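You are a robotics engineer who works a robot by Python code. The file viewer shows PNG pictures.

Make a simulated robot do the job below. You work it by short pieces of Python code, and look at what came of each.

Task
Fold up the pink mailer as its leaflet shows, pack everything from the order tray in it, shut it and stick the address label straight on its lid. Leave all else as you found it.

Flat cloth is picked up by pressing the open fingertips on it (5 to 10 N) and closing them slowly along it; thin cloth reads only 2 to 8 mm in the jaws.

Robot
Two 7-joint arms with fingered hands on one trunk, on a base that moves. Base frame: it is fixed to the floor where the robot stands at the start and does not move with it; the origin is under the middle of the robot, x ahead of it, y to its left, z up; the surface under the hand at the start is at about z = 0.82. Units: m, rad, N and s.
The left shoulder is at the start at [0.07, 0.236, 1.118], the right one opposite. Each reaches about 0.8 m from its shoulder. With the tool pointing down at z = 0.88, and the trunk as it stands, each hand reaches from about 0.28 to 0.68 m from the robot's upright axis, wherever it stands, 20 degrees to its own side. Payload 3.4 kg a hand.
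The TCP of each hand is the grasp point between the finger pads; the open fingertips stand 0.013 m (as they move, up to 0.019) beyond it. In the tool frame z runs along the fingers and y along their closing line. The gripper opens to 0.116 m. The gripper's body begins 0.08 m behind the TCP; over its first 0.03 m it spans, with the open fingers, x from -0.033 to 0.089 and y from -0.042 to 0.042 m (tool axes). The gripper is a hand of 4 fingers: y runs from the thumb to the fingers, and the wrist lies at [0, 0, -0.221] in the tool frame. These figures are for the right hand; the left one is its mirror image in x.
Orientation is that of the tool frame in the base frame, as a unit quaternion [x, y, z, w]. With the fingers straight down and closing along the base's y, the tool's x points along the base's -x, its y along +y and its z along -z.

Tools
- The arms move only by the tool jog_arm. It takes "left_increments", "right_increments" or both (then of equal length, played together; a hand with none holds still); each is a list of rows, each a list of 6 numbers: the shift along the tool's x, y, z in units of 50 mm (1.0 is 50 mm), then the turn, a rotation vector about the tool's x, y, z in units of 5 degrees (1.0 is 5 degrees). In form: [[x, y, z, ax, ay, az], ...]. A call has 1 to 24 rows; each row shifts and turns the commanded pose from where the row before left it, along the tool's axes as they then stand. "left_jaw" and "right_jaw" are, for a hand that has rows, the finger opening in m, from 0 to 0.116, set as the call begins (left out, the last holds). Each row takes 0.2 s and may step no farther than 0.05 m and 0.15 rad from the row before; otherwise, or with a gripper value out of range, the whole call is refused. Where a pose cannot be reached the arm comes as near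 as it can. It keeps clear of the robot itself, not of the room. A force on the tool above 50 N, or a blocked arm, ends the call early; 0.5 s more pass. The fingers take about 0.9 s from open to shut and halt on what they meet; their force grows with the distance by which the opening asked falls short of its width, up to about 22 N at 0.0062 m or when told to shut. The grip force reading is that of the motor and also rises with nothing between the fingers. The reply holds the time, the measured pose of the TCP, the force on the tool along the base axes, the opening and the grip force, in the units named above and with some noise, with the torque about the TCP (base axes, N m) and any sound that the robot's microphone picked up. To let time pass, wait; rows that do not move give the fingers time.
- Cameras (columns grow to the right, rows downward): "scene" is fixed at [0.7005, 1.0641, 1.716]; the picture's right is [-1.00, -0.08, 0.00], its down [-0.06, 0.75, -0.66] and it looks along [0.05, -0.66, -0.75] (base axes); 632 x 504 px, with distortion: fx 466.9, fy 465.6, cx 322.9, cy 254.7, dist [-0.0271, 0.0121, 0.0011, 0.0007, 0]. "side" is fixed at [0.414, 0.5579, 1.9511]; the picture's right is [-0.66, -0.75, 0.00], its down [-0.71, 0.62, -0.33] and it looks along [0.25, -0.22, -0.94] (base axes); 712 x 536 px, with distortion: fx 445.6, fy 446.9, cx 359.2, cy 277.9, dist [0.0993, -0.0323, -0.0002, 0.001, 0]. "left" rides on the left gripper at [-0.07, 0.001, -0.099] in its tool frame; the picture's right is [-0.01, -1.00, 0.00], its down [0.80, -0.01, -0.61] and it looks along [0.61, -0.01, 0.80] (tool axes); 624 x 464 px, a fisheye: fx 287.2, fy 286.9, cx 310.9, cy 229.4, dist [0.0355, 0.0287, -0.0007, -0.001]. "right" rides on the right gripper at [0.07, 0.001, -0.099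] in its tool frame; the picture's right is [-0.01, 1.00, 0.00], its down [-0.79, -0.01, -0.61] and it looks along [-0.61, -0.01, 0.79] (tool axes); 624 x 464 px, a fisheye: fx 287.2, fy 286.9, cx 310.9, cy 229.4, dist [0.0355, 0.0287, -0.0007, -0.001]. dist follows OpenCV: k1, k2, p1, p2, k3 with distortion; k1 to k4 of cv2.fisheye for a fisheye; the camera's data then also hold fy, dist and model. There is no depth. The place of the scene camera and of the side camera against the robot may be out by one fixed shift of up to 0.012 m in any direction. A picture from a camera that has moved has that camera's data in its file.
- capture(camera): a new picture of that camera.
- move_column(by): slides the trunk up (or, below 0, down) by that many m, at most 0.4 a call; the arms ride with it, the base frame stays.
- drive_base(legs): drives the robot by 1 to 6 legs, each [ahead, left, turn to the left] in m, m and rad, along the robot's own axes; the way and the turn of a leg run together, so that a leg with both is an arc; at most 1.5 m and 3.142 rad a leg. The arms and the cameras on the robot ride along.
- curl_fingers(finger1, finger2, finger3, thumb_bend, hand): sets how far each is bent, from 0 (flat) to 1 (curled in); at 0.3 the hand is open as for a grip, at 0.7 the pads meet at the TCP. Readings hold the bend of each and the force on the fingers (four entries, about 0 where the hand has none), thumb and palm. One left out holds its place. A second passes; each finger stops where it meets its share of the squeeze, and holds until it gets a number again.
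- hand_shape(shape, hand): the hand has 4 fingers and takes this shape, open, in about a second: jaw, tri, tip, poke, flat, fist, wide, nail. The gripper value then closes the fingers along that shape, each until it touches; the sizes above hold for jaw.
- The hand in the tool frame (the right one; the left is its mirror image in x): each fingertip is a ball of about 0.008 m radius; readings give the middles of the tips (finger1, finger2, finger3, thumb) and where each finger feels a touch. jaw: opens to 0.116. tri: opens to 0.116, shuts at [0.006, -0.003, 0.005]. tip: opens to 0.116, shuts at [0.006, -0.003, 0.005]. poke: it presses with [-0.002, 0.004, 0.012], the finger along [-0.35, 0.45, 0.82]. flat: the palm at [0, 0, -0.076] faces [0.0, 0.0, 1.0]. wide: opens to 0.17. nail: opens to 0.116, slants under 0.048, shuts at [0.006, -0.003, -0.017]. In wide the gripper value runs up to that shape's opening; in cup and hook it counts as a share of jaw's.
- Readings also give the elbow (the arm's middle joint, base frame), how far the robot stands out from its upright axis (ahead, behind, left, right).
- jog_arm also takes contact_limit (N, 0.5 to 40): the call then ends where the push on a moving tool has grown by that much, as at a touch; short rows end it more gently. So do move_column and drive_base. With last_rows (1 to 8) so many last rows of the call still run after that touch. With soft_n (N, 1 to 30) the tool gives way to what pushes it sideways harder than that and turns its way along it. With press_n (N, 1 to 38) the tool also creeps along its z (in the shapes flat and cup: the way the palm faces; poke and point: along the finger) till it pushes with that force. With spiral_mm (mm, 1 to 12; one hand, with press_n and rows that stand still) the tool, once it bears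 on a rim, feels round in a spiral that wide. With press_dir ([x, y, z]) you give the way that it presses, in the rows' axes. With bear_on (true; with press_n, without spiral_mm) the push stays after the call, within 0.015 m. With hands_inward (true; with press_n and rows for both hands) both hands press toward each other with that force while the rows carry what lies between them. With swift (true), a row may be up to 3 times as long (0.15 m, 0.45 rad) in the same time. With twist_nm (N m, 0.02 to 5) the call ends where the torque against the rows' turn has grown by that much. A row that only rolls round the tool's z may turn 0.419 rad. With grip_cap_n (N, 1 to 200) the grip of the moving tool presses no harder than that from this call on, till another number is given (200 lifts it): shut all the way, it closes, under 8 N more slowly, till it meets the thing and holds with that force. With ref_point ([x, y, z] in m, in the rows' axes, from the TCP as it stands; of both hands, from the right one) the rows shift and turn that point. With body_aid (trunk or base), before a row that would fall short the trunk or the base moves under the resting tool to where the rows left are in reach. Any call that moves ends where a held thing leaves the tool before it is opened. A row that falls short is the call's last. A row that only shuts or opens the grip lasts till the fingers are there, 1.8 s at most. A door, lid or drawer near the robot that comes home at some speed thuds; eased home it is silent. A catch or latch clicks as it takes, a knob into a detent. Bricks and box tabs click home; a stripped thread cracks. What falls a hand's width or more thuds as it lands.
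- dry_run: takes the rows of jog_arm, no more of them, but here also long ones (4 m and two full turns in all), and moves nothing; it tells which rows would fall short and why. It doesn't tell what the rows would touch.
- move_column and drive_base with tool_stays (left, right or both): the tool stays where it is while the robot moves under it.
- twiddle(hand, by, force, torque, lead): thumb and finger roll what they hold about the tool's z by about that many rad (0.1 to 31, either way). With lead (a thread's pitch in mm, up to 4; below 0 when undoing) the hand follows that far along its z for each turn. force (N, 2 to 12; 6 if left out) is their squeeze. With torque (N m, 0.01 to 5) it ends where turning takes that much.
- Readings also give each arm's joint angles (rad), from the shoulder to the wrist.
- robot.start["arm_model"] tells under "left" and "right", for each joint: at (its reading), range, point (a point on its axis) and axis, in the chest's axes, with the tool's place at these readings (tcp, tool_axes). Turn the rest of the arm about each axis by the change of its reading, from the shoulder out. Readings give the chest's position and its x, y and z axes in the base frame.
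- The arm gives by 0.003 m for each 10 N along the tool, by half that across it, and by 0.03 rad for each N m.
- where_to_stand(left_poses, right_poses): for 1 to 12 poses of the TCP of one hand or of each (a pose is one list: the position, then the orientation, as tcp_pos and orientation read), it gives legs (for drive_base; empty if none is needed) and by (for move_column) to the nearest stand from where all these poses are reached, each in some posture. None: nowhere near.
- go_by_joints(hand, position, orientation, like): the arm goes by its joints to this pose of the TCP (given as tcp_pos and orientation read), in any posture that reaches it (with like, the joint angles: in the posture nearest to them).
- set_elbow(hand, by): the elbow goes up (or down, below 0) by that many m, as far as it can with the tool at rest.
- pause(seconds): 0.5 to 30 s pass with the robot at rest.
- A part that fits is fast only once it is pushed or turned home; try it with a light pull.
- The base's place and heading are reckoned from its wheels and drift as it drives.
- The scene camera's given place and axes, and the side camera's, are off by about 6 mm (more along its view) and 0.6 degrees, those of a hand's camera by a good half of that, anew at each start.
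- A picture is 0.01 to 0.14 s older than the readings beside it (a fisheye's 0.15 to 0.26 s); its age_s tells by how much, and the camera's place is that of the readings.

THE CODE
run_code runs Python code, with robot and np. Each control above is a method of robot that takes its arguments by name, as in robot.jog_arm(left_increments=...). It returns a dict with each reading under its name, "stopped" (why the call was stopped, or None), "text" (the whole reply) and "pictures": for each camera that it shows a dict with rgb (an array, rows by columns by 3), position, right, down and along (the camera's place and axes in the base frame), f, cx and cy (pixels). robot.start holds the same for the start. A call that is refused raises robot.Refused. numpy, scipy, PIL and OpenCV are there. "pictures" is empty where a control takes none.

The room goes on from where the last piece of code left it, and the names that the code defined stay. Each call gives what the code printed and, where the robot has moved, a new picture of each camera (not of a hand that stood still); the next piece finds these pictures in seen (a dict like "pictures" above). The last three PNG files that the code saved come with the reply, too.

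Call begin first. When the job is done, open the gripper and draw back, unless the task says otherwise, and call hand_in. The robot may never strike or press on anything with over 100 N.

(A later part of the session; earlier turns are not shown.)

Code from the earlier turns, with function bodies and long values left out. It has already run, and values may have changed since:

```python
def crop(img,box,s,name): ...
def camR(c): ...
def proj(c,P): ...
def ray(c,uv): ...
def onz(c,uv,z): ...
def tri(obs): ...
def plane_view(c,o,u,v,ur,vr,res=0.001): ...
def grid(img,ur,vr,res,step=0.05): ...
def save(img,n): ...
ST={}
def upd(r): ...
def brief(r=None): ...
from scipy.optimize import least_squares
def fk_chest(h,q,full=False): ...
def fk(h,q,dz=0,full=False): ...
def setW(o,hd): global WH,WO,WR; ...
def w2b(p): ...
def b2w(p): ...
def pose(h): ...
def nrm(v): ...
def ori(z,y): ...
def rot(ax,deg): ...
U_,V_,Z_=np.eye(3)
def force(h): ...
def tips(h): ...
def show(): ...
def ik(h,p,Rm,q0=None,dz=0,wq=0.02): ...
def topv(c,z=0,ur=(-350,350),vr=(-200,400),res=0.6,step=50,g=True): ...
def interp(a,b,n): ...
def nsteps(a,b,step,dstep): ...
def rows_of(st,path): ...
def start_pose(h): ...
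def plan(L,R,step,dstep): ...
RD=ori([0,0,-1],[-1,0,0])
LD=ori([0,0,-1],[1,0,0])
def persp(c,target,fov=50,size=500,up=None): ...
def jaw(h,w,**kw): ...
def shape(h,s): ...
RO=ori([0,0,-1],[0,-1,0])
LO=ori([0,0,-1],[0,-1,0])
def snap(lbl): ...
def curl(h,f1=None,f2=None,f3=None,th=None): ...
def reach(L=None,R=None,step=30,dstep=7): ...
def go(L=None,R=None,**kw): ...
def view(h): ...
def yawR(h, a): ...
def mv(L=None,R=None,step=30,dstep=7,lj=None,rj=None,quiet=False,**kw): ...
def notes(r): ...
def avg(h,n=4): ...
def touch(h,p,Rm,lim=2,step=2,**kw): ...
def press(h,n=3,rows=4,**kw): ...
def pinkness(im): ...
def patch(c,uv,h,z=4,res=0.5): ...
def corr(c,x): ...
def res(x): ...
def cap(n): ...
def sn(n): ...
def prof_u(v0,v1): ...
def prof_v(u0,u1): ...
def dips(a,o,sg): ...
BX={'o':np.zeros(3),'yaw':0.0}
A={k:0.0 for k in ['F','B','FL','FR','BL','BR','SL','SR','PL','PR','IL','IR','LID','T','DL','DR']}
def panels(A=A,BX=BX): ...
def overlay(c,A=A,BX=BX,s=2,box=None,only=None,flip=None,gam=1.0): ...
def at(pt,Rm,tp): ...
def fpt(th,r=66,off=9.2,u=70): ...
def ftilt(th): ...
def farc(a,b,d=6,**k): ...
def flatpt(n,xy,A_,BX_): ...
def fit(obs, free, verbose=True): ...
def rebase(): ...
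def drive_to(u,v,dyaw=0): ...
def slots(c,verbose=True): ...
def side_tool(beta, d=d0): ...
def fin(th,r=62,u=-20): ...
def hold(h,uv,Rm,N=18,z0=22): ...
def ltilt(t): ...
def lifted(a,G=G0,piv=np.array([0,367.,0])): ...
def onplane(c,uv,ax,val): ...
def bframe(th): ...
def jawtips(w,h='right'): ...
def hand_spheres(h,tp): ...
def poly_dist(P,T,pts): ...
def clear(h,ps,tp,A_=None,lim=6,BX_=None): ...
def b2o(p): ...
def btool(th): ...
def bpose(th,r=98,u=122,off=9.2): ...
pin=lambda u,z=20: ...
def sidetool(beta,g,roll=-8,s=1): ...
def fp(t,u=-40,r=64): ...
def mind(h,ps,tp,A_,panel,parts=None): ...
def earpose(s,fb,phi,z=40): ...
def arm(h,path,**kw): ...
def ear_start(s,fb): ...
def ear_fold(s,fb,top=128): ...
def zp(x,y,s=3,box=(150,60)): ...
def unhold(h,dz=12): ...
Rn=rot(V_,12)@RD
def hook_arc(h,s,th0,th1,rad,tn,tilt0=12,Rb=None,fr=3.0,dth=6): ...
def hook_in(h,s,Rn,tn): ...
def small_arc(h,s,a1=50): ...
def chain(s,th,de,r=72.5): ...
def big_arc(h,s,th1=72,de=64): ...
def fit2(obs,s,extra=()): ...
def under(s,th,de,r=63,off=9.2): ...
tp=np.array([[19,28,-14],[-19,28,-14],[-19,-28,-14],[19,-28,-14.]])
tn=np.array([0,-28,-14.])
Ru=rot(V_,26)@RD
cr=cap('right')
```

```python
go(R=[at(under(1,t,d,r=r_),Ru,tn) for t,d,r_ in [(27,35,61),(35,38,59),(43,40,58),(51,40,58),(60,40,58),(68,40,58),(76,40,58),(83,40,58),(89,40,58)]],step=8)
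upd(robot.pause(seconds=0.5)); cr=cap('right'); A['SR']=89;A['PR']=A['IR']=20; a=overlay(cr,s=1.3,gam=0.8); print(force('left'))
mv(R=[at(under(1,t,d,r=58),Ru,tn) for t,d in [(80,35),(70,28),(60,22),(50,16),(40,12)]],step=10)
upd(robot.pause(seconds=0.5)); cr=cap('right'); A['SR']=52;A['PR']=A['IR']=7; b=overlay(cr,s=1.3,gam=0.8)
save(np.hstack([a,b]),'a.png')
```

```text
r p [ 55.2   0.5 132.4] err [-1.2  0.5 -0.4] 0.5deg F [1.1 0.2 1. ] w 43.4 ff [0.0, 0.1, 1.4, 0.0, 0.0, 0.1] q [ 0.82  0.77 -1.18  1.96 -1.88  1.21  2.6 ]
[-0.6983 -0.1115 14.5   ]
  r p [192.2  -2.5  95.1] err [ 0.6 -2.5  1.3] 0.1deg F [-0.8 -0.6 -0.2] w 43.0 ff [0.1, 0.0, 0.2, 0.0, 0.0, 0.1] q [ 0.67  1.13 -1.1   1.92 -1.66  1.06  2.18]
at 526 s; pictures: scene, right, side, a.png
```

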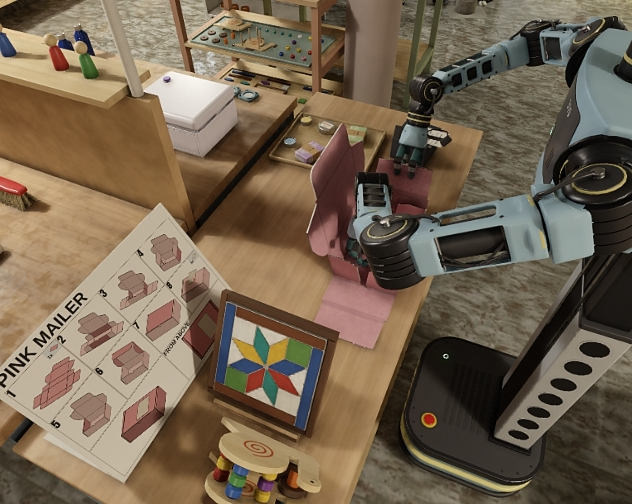

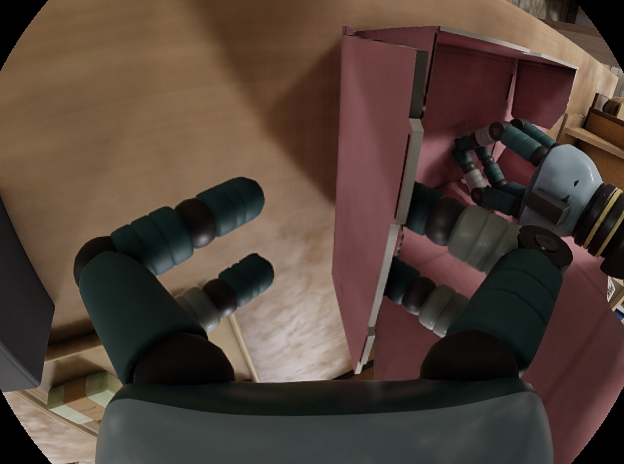

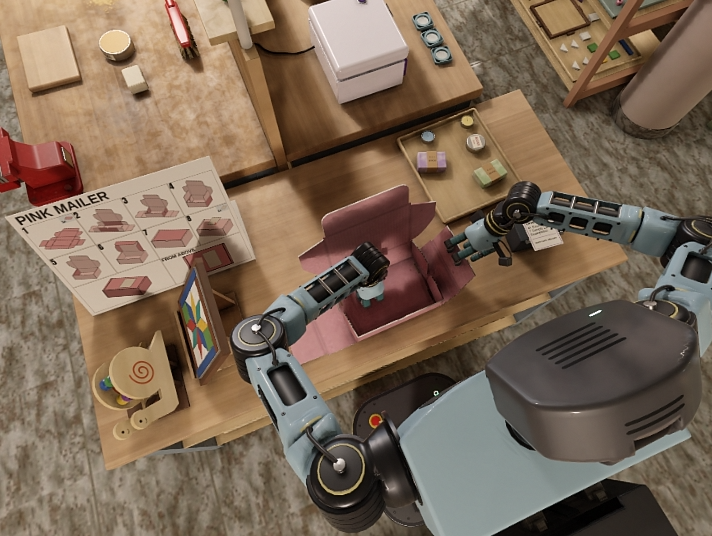

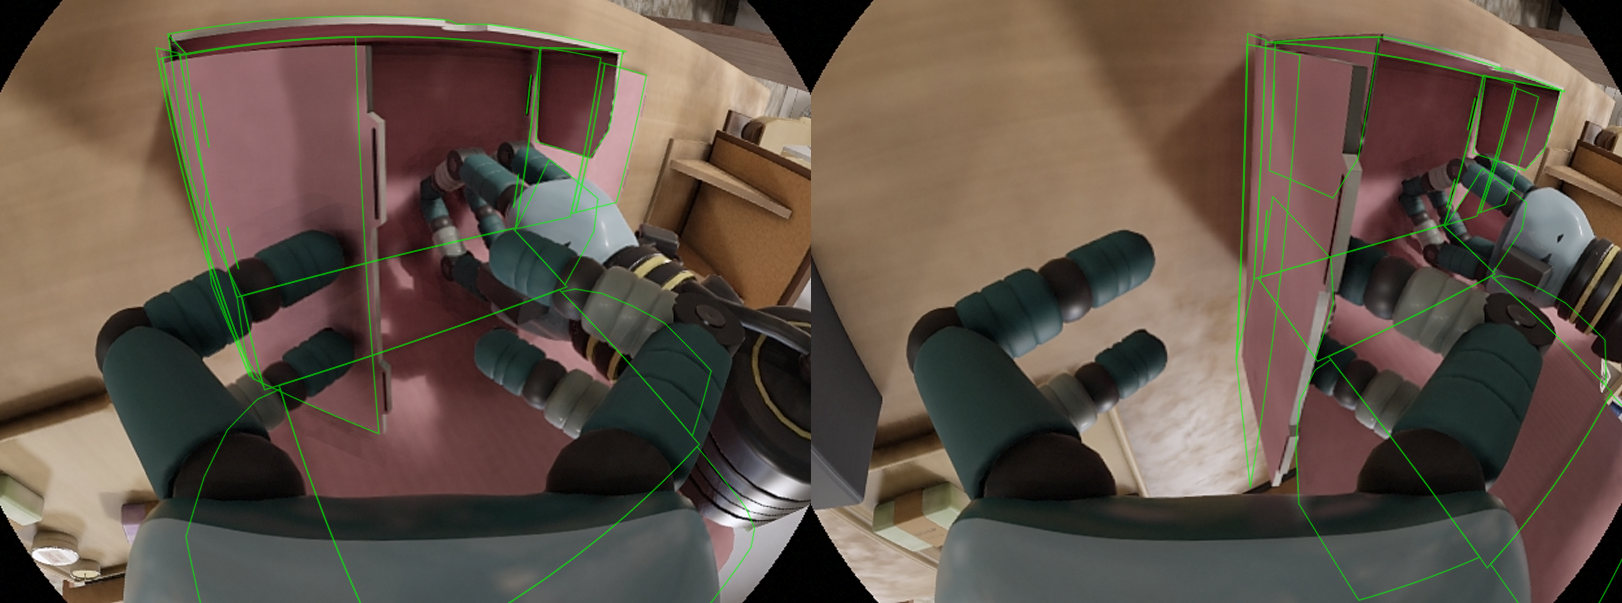

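```python
A['SR']=55;A['PR']=A['IR']=10
p,Rm=pose('right'); go(R=[(p+[-22,0,12],Rm),(p+[-12,0,70],Rm)],step=10,quiet=True)
shape('r','jaw'); jaw('r',50); jaw('r',50)
Rb_=rot(V_,50)@RO; TBn=np.array([0,-33,5.])
def npose(th,u=150,r=168):
    er,n=bframe(th); return at(np.array([u,76,1.1])+r*er-9.2*n,rot(U_,th-90)@Rb_,TBn)
for ps,Ab in [(npose(72,215),77),(npose(72),77),(npose(85),83),(npose(97),92)]: print(ps[0].round(),clear('r',ps,jawtips(50),{'B':Ab},lim=10))
```

```text
[219. 106. 171.] {}
[154. 106. 171.] {}
[154.  67. 174.] {'f3tip-DR': 2, 'f3dist-DR': 6, 'thtip-DR': 1, 'thdist-DR': 5}
[154.  32. 168.] {'f1dist-IR': 9, 'f3tip-DR': -7, 'f3dist-DR': -4, 'thtip-DR': -7, 'thdist-DR': -3}
at 532 s; pictures: scene, right, side
```

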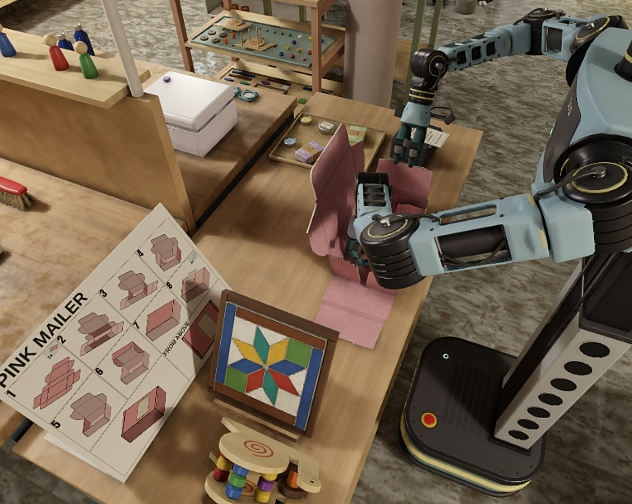

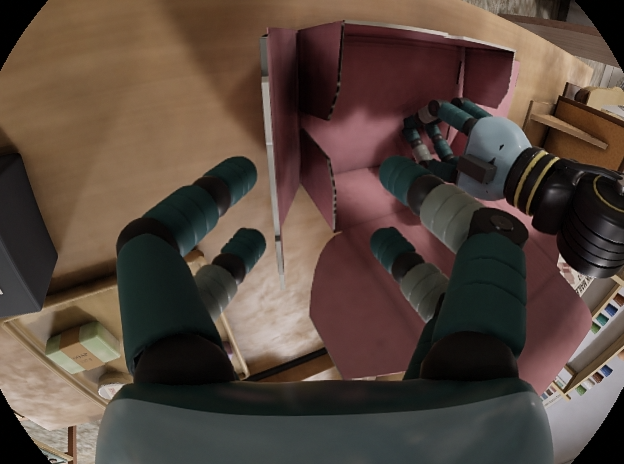

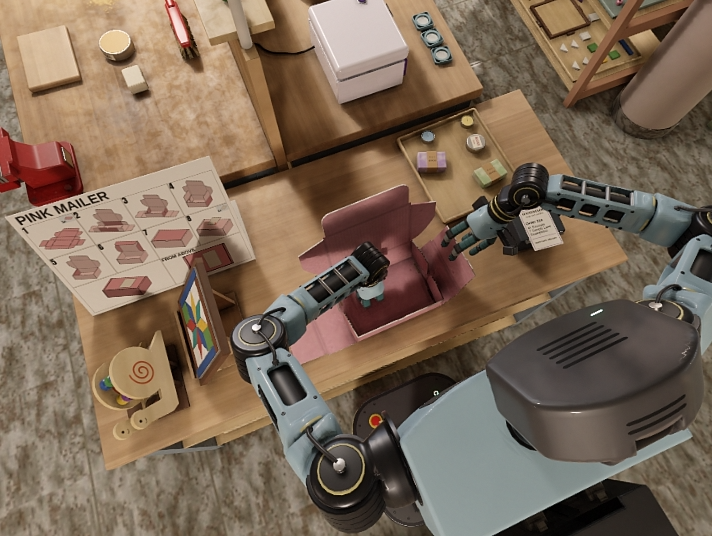

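```python
unhold('l',5); hold('l',(-42,-8),LO,N=18,z0=24)
go(R=[([225,40,200],rot(V_,35)@yawR('right',45)),npose(72,215),npose(72)],step=20)
go(R=[npose(t) for t in (80,86,92,98)],step=6)
upd(robot.pause(seconds=0.5))
go(R=[npose(t) for t in (92,86,82)]+[npose(82,220)],step=6)
go(R=[([235,20,200],rot(V_,35)@yawR('right',45)),([225,0,185],rot(V_,30)@RD)],rj=80,step=20)
upd(robot.pause(seconds=0.5)); cr=cap('right'); A['B']=85; save(overlay(cr,s=3,box=(200,20,600,380),gam=0.7),'a.png')
```

```text
press>> [] [-41.   -5.8  13.8] [-3.1 -1.2 16.9] [0.0, 0.0, 0.0, 0.0, 0.0, 0.1]
  r p [156.1 105.4 171.6] err [ 2.2 -0.8  0.3] 0.2deg F [-0.1  0.5  0.7] w 50.3 ff [0.0, 0.1, 0.0, 0.0, 0.1, 0.1] q [ 0.88  0.69 -0.93  1.15 -1.18  1.48  0.37]
  r p [152.9  29.2 167.7] err [-0.9  0.6  0.4] 0.2deg F [-0.1  1.1 -0.5] w 50.7 ff [0.0, 0.0, 1.1, 0.0, 0.3, 0.1] q [ 0.48  1.12 -0.82  1.88 -1.23  0.93  0.22]
  r p [221.7  76.6 175.1] err [-2.1  0.3  1.1] 0.3deg F [-0.  -0.5  0.6] w 50.0 ff [0.0, 0.0, 0.0, 0.0, 0.0, 0.0] q [ 0.72  0.96 -0.84  1.39 -1.13  1.39  0.2 ]
  r p [224.8   1.4 184.4] err [-0.2  1.4 -0.6] 0.3deg F [ 0.5 -0.3  0.7] w 79.0 ff [0.0, 0.0, 0.0, 0.1, 0.1, 0.0] q [ 0.71  1.31 -0.94  2.   -1.39  1.17  2.08]
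at 553 s; pictures: scene, right, left, side, a.png
```

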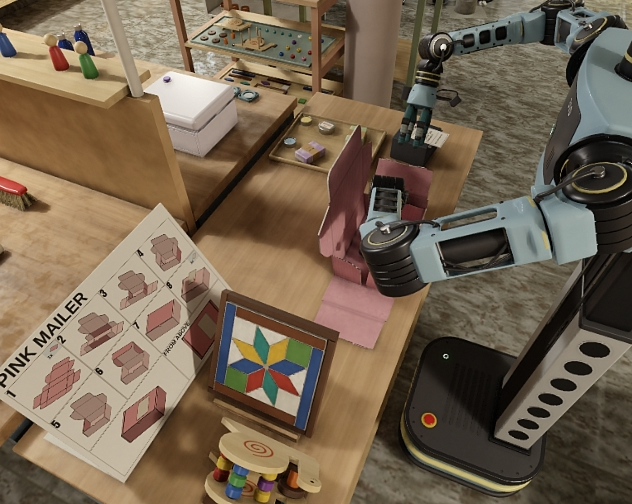

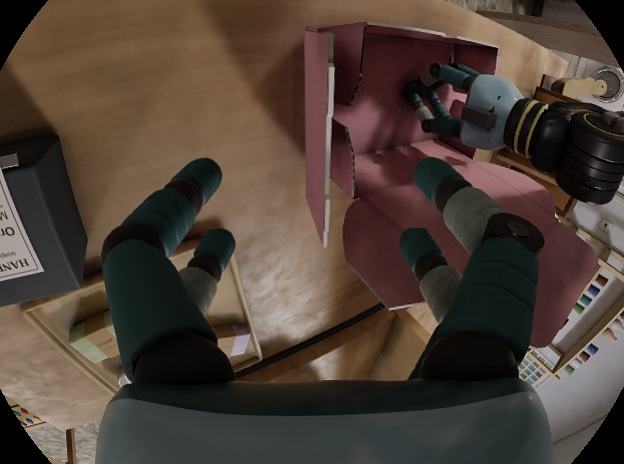

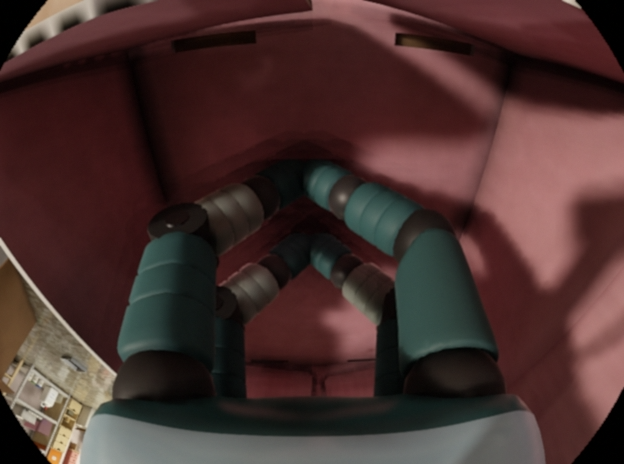

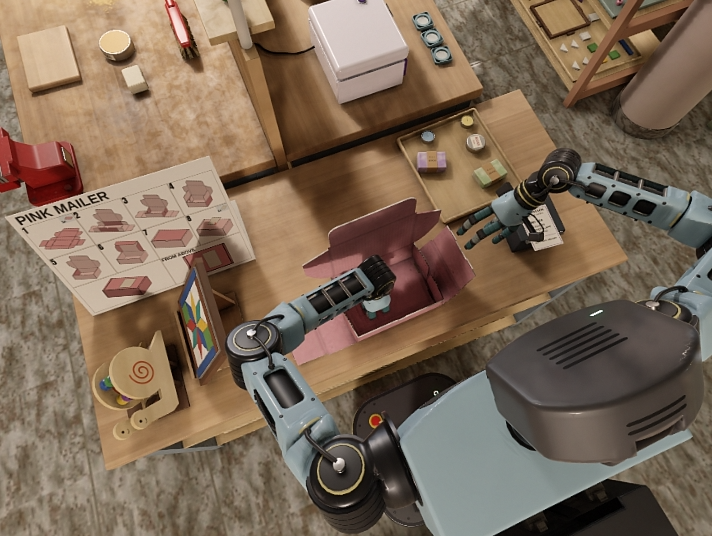

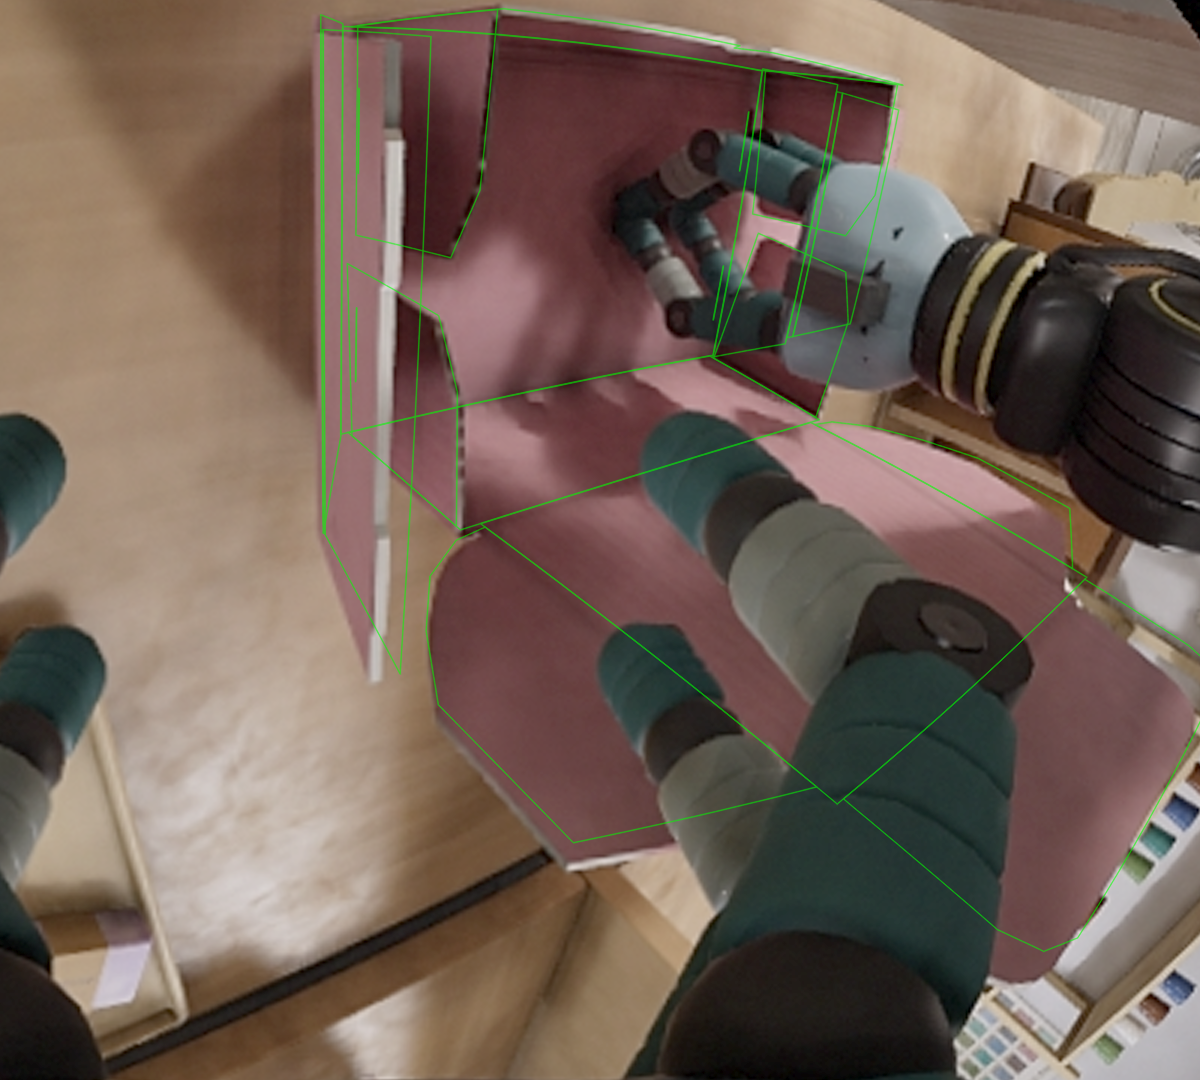

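```python
A['SR']=53;A['PR']=A['IR']=8.5;A['LID']=3
def base_ori(s): return RD if s>0 else LD
def roll_a(s,th,de,beta,w=80,r=55):
    Rm=rot(V_,s*beta)@base_ori(s); return at(under(s,th,de,r=r),Rm,[0,w/2+8,5]),w
def roll_b(s,de,r=55,gap=1.0):
    up=under(s,90,de,r=r); lo=np.array([s*(118+9.2+gap),0,np.interp(de,[60,75,90,110,135,160,180],[46,43,40,37,32,26,23])])
    d=up-lo; w=np.linalg.norm(d)-16; beta=np.degrees(np.arctan2(d[2],-s*d[0])); Rm=rot(V_,s*beta)@base_ori(s)
    return at((up+lo)/2,Rm,[0,0,5]),w,beta
def sideA(s,th,de): n='R' if s>0 else 'L'; return {'S'+n:th,'P'+n:de/2,'I'+n:de/2}
RA=[(53,17,35),(62,25,36),(71,32,38),(80,40,41),(87,48,45),(90,60,49)]
for th,de,b in RA:
    ps,w=roll_a(1,th,de,b,w=78); print(th,de,ps[0].round(),(ps[0]+ps[1]@[0,-47,5]).round(),clear('r',ps,jawtips(w),sideA(1,th,de),lim=5))
for de in (60,75,90,110,135,160,180):
    ps,w,b=roll_b(1,de); print(de,ps[0].round(),round(w),round(b),clear('r',ps,jawtips(w),sideA(1,90,de),lim=5),np.round(ik('right',*ps)[1:],2))
```

```text
53 17 [235.   0.  92.] [271.   0.  61.] {'f1tip-IR': 0, 'f1dist-IR': 0, 'f2tip-IR': 0, 'f2dist-IR': 0}
62 25 [208.   0. 104.] [243.   0.  73.] {'f1tip-IR': 0, 'f1dist-IR': 4, 'f2tip-IR': 0, 'f2dist-IR': 4}
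71 32 [179.   0. 109.] [213.   0.  76.] {'f1tip-IR': 0, 'f2tip-IR': 0}
80 40 [149.   0. 107.] [181.   0.  72.] {'f1tip-IR': 0, 'f2tip-IR': 0}
87 48 [124.   0.  98.] [153.   0.  61.] {'f1tip-IR': 0, 'f2tip-IR': 0}
90 60 [106.   0.  85.] [133.   0.  46.] {'f3tip-BR': 4, 'f1tip-IR': 0, 'f2tip-IR': 0}
60 [104.   0.  85.] 75 51 {'thtip-FR': 2, 'f3tip-BR': -1, 'f3tip-SR': 1, 'thtip-SR': 1, 'f1tip-IR': 0, 'f2tip-IR': 0} [0.01 0.02]
75 [99.  0. 77.] 73 43 {'thtip-FR': 2, 'f3tip-BR': -1, 'f3tip-SR': 1, 'thtip-SR': 1, 'f1tip-IR': 0, 'f2tip-IR': 0} [0.01 0.  ]
90 [96.  0. 69.] 70 35 {'thtip-FR': 2, 'f3tip-BR': -1, 'f3tip-SR': 1, 'thtip-SR': 1, 'f1tip-IR': 0, 'f2tip-IR': 0} [0.01 0.01]
110 [95.  0. 58.] 62 25 {'thtip-FR': 2, 'f3tip-BR': -1, 'f3tip-SR': 1, 'thtip-SR': 1, 'f1tip-IR': 0, 'f2tip-IR': 0} [0.01 0.03]
135 [98.  0. 44.] 48 13 {'thtip-FR': 2, 'f3tip-BR': -1, 'f3tip-SR': 1, 'thtip-SR': 1, 'f1tip-IR': 0, 'f2tip-IR': 0} [0.02 0.04]
160 [106.   0.  32.] 29 3 {'thtip-FR': 2, 'f3tip-BR': -1, 'f3dist-BR': 5, 'f3tip-SR': 1, 'thtip-SR': 1, 'f1tip-IR': 0, 'f2tip-IR': 0} [0.02 0.04]
180 [115.   0.  27.] 11 -5 {'thtip-FR': 2, 'f3tip-BR': -1, 'f3dist-BR': 4, 'f3tip-SR': 1, 'thtip-SR': 1, 'f1tip-IR': 0, 'f2tip-IR': 0} [0.02 0.05]
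at 553 s; pictures: none, as the robot has not moved
```

```python
def roll_start(s,th0,de0):
    h='right' if s>0 else 'left'
    ps,w=roll_a(s,th0-7,de0,35,w=78); jaw(h,78)
    arm(h,[(ps[0]+[s*8,0,60],ps[1]),(ps[0]+[s*8,0,20],ps[1]),ps],step=12)
def roll_1(s):
    h='right' if s>0 else 'left'
    arm(h,[roll_a(s,th,de,b,w=78)[0] for th,de,b in RA],step=7)
def roll_2(s,des,**kw):
    h='right' if s>0 else 'left'; o='left' if s>0 else 'right'
    for de in des:
        ps,w,b=roll_b(s,de,**kw); r=mv(**{h[0].upper():[ps]},step=5,dstep=3,quiet=True); r2=jaw(h,w)
        print(de,'w',round(w),round(ST[h+'_grip_width']*1000,1),'err',(pose(h)[0]-ps[0]).round(1),'F',force(h).round(1),ST[h+'_finger forces'],'hold',force(o).round(1),notes(r2))
        if max(ST[h+'_finger forces'])>9: print('high'); break
    A.update(sideA(s,90,de))
roll_start(1,53,17); roll_1(1); roll_2(1,[60,75,90])
upd(robot.pause(seconds=0.5)); cr=cap('right'); save(overlay(cr,s=2,gam=0.7),'a.png')
```

```text
r p [250.2  -2.6  82.5] err [ 1.9 -2.6  0.1] 0.5deg F [ 0.7  0.5 -0.2] w 77.3 ff [0.1, 0.0, 0.1, 0.0, 0.0, 0.0] q [ 0.54  1.22 -1.01  1.74 -1.31  1.    1.74]
  r p [106.7   1.4  85.6] err [0.7 1.4 0.7] 0.3deg F [2.  0.2 1.7] w 77.2 ff [1.3, 0.8, 0.1, 0.1, 0.1, 0.0] q [ 0.53  0.96 -1.07  1.75 -1.32  0.84  1.84]
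60 w 75 74.7 err [-0.4 -0.3 -0.4] F [ 1.9 -0.9  1.1] [0.7, 0.7, 0.1, 0.1, 0.0, 0.1] hold [-2.3 -0.6 16.8] []
75 w 73 74.1 err [-0.6  0.1 -0.9] F [ 0.6 -0.6  2. ] [0.7, 1.2, 0.1, 0.0, 0.0, 0.0] hold [-2.  -0.2 17.1] []
90 w 70 69.9 err [-0.4  0.2  2.6] F [1.5 0.7 0.8] [0.8, 0.7, 0.0, 0.0, 0.2, 0.1] hold [-2.3  0.3 17.4] []
at 569 s; pictures: scene, right, side, a.png
```

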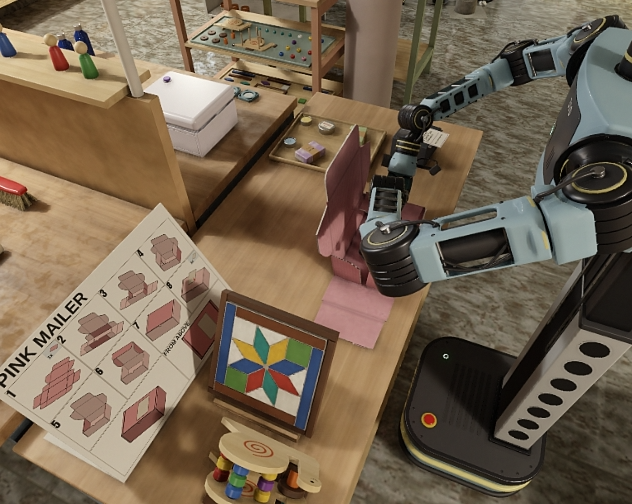

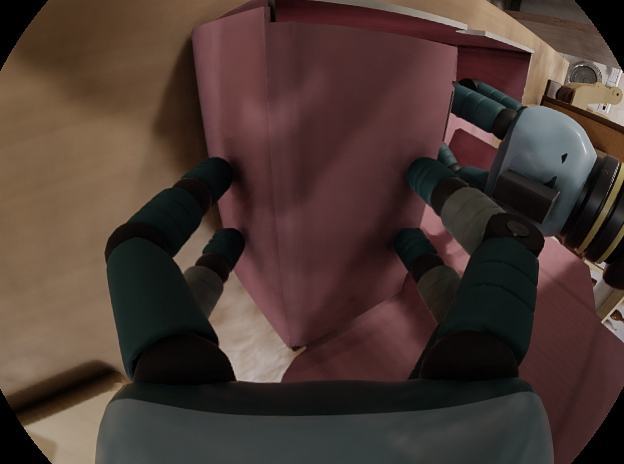

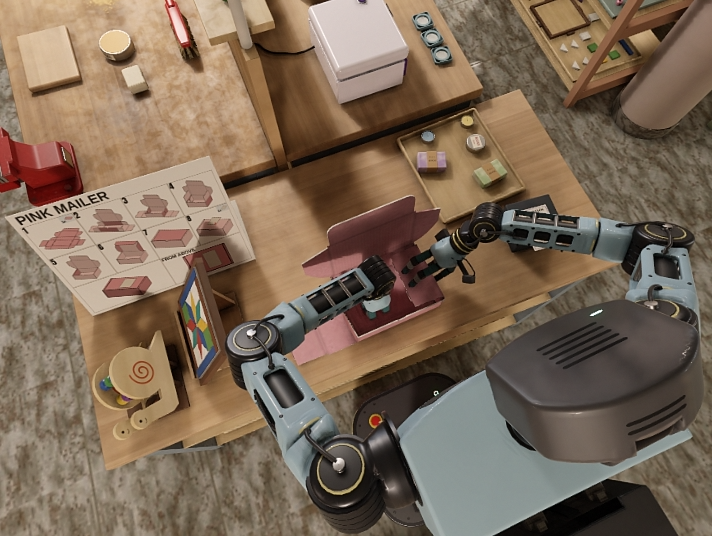

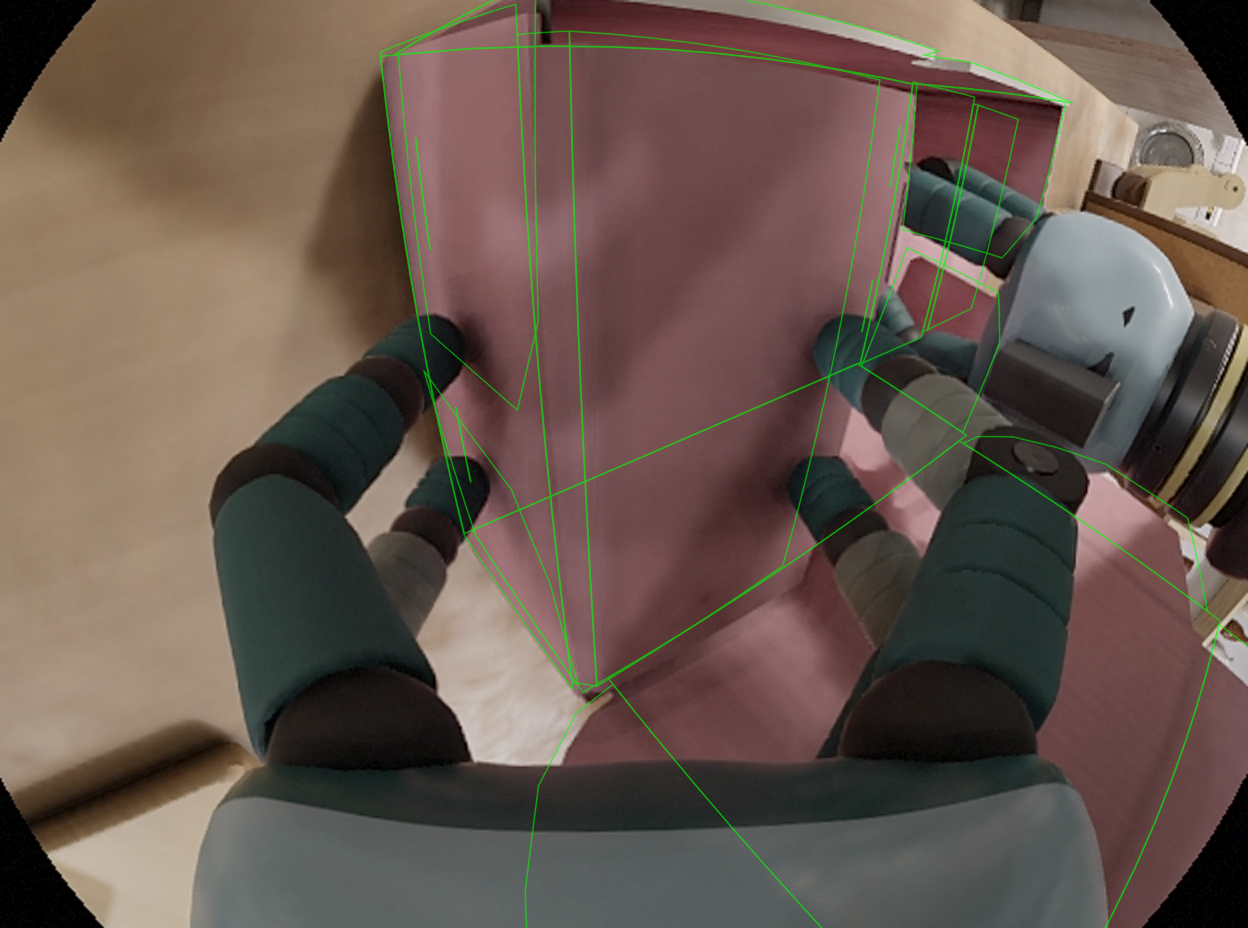

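```python
roll_2(1,[102,114,126,137,147,156,164])
upd(robot.pause(seconds=0.5)); cr=cap('right'); save(overlay(cr,s=2,gam=0.6),'a.png')
```

```text
102 w 65 65.9 err [ 0.3  0.1 -1.3] F [1.5 0.2 1.9] [0.7, 0.7, 0.0, 0.0, 0.0, 0.1] hold [-1.9  0.4 17. ] []
114 w 60 60.8 err [-1.8 -0.1 -0. ] F [ 0.4 -0.2  1.2] [0.8, 0.5, 0.0, 0.1, 0.0, 0.0] hold [-2.3 -0.1 17.1] []
126 w 53 54.2 err [ 1.3 -0.2  0.3] F [-0.2 -0.2  0.9] [0.3, 0.8, 0.1, 0.0, 0.0, 0.0] hold [-1.4  0.5 17. ] []
137 w 46 46.8 err [ 0.1  0.9 -0.8] F [-0.2  0.4  1.5] [0.7, 0.6, 0.2, 0.1, 0.0, 0.0] hold [-1.6 -0.9 17.5] []
147 w 39 35.4 err [ 1.  -0.8 -2.2] F [2.7 0.4 0.7] [0.7, 0.8, 1.4, 0.0, 1.8, 0.0] hold [-1.9 -1.1 17.2] []
  >> stopped in row 2 (right hand): the held thing left the tool; the commanded pose is now the measured one
STOP stopped in row 2 (right hand): the held thing left the tool; the commanded pose is now the measured one
156 w 32 27.7 err [ 2.2 -0.4  1.5] F [ 2.9 -0.3  0.1] [0.8, 0.9, 2.9, 0.1, 2.1, 0.1] hold [-2.6 -0.1 16.6] []
164 w 25 25.8 err [-1.3 -0.1  0.4] F [4.4 0.4 0.8] [0.1, 0.0, 3.0, 0.0, 1.1, 0.0] hold [-2.4  0.4 16.4] ['heard: click, click']
at 585 s; pictures: scene, right, side, a.png
```

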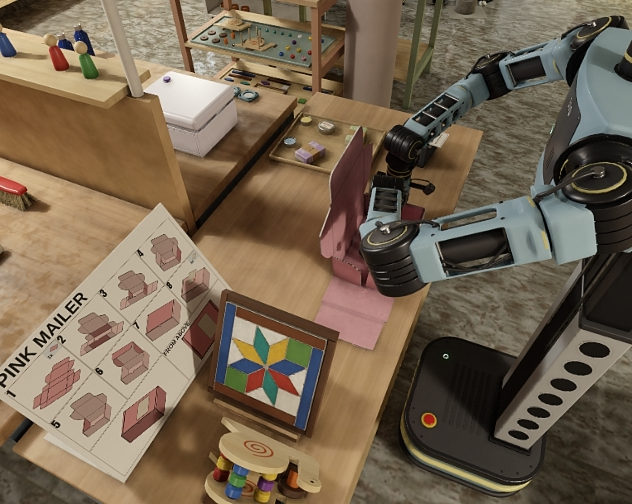

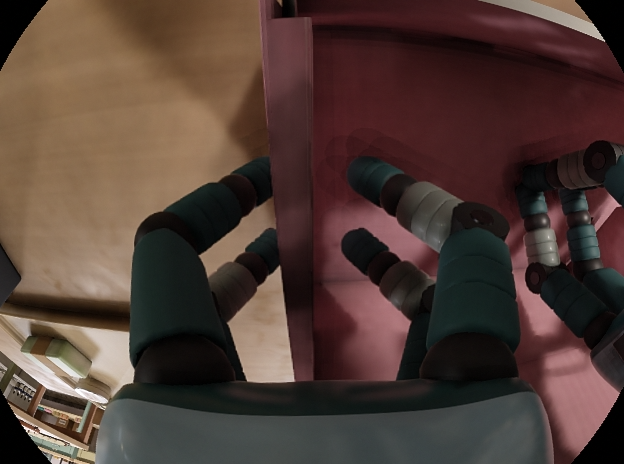

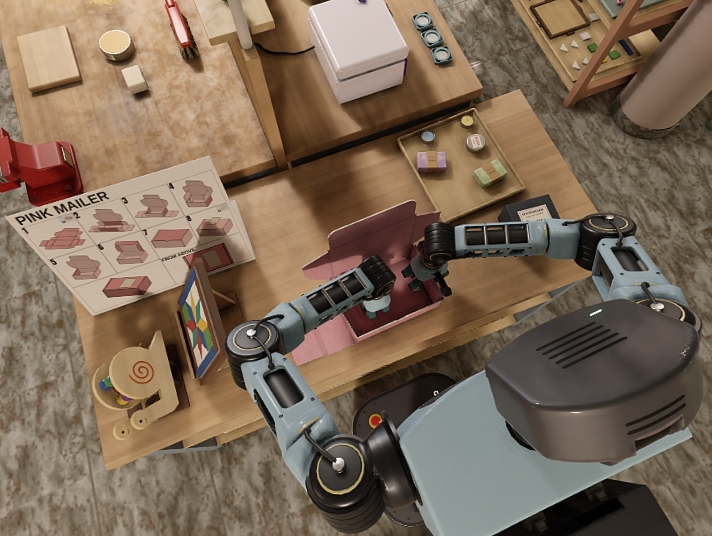

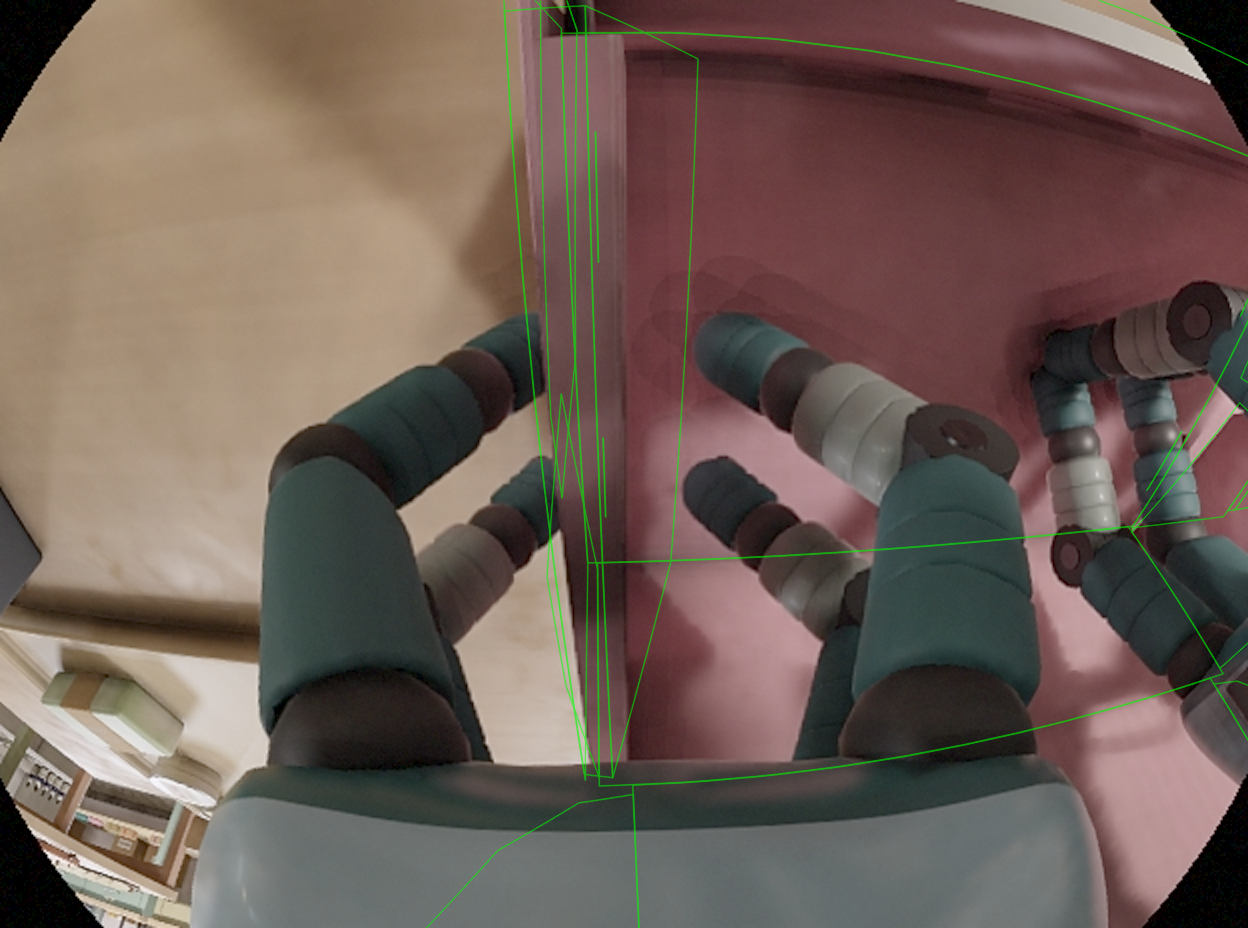

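```python
A.update({'SR':90,'PR':90,'IR':90,'FR':90,'BR':90,'F':89,'B':88})
jaw('r',40)
go(R=[([114.5,0,45],RD)],step=5)
p,Rm=pose('left'); go(L=[(p+[0,0,30],Rm),([-50,-15,125],LO),([-130,-30,140],LO)],lj=90,quiet=True) if False else None
go(L=[(p+[0,0,30],Rm),([-50,-15,125],LO),([-130,-30,140],LO)],quiet=True); jaw('l',100)
upd(robot.pause(seconds=0.5)); cl=cap('left'); fit(slots(cl),['u','v']); rebase()
go(R=[([114.5,0,45],RD)],step=5)
jaw('r',0,grip_cap_n=12); print(ST['right_grip_width'],ST['right_finger forces'])
go(R=[([114.5,0,46],RD),([204.5,0,46],RD),([204.5,0,45],RD)],step=8)
jaw('r',50,grip_cap_n=200); jaw('r',50)
go(R=[([204.5,-5,130],RD)],L=[([-40,-20,140],LO)],quiet=True)
BX['o']=np.array([90.,0,0]); upd(robot.pause(seconds=0.5)); cl=cap('left'); sl=slots(cl)
save(overlay(cl,s=1.8,gam=0.7),'a.png')
```

```text
r p [114.   -0.8  46. ] err [-0.5 -0.8  1. ] 0.2deg F [-0.4  0.2 -0.9] w 41.1 ff [0.0, 0.1, 0.0, 0.1, 0.1, 0.0] q [ 0.86  0.63 -1.4   1.78 -2.18  1.43  2.7 ]
Traceback (most recent call last):
  File "code67", line 7, in <module>
    upd(robot.pause(seconds=0.5)); cl=cap('left'); fit(slots(cl),['u','v']); rebase()
                                                   ~~~^^^^^^^^^^^^^^^^^^^^^
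  File "code22", line 19, in fit
    s=least_squares(f,x0); A_,B_=unpack(s.x); A.update(A_); BX.update(B_)
  File "code22", line 17, in f
    return np.concatenate([proj(c,w2b(P['T_'+n][0]@np.array([*xy,0.])+P['T_'+n][1]))-px for c,n,xy,px in obs])
           ~~~~~~~~~~~~~~^^^^^^^^^^^^^^^^^^^^^^^^^^^^^^^^^^^^^^^^^^^^^^^^^^^^^^^^^^^^^^^^^^^^^^^^^^^^^^^^^^^^^
ValueError: need at least one array to concatenate
at 592 s; pictures: scene, right, left, side
```

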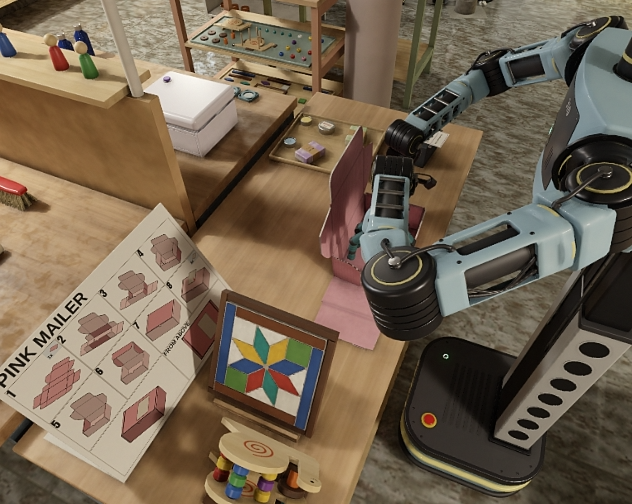

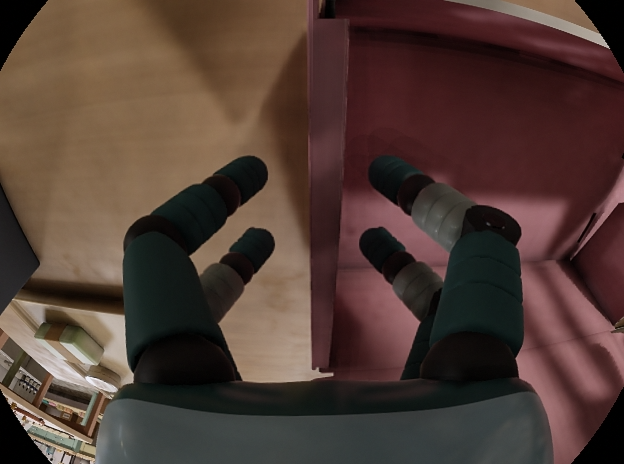

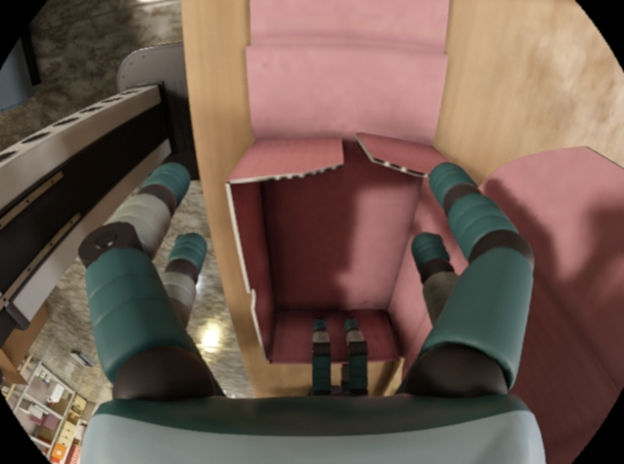

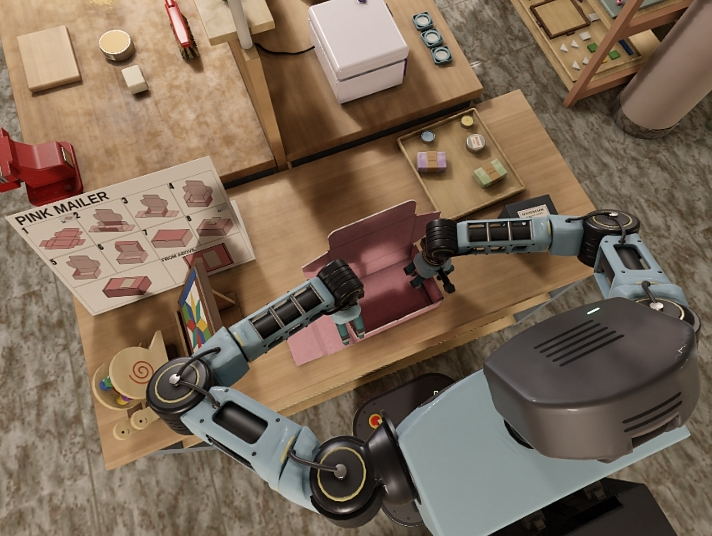

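```python
go(R=[([112,0,45],RD)],step=5)
jaw('r',0,grip_cap_n=12); print(ST['right_grip_width'],ST['right_finger forces'])
p,Rm=pose('right')
go(R=[(p+[0,0,0.5],Rm),(p+[92,0,0.5],Rm),(p+[92,0,0],Rm)],step=8)
jaw('r',50,grip_cap_n=200); jaw('r',50)
go(R=[([204,-10,135],RD)],L=[([-50,-15,150],LO)],quiet=True)
BX['o']=np.array([90.,0,0]); rebase()
drive_to(0,-397)
upd(robot.pause(seconds=0.5)); cl=cap('left'); show()
save(overlay(cl,s=2,gam=0.7),'a.png')
```

```text
r p [112.7  -1.8  44.4] err [ 0.7 -1.8 -0.6] 0.3deg F [ 0.2 -0.8  0.7] w 41.1 ff [0.0, 0.0, 0.0, 0.0, 0.1, 0.0] q [ 0.86  0.63 -1.4   1.79 -2.18  1.44  2.71]
0.0088 [10.9, 9.4, 10.1, 0.1, 10.2, 0.1]
  r p [204.7  -1.8  44.1] err [-0.6 -0.1 -0.3] 0.3deg F [-0.5 -0.3  0.4] w 8.3 ff [10.4, 9.9, 9.8, 0.0, 10.3, 0.0] q [ 0.82  0.91 -1.36  1.87 -2.13  1.34  2.54]
[] None [   2. -398. -822.] -0.38705080961123417
t 603.1 stopped None chestz 1.3022
  l p [-45.2 -15.3 149.4] z [ 0. -0. -1.] y [-0.01 -1.    0.  ] F [-0.6  0.6  0.5] w 99.6 jaw ff [0.1, 0.0, 0.1, 0.0, 0.0, 0.1] q [ 1.31  0.51 -1.64  1.92 -1.86  1.47  1.44]
  r p [208.3 -10.4 135.6] z [ 0.01  0.   -1.  ] y [-1.   -0.   -0.01] F [-0.1  0.8  0. ] w 49.8 jaw ff [0.1, 0.1, 0.0, 0.0, 0.0, 0.0] q [ 0.92  1.   -1.25  2.08 -1.99  1.53  2.6 ]
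at 603 s; pictures: scene, right, left, side, a.png
```

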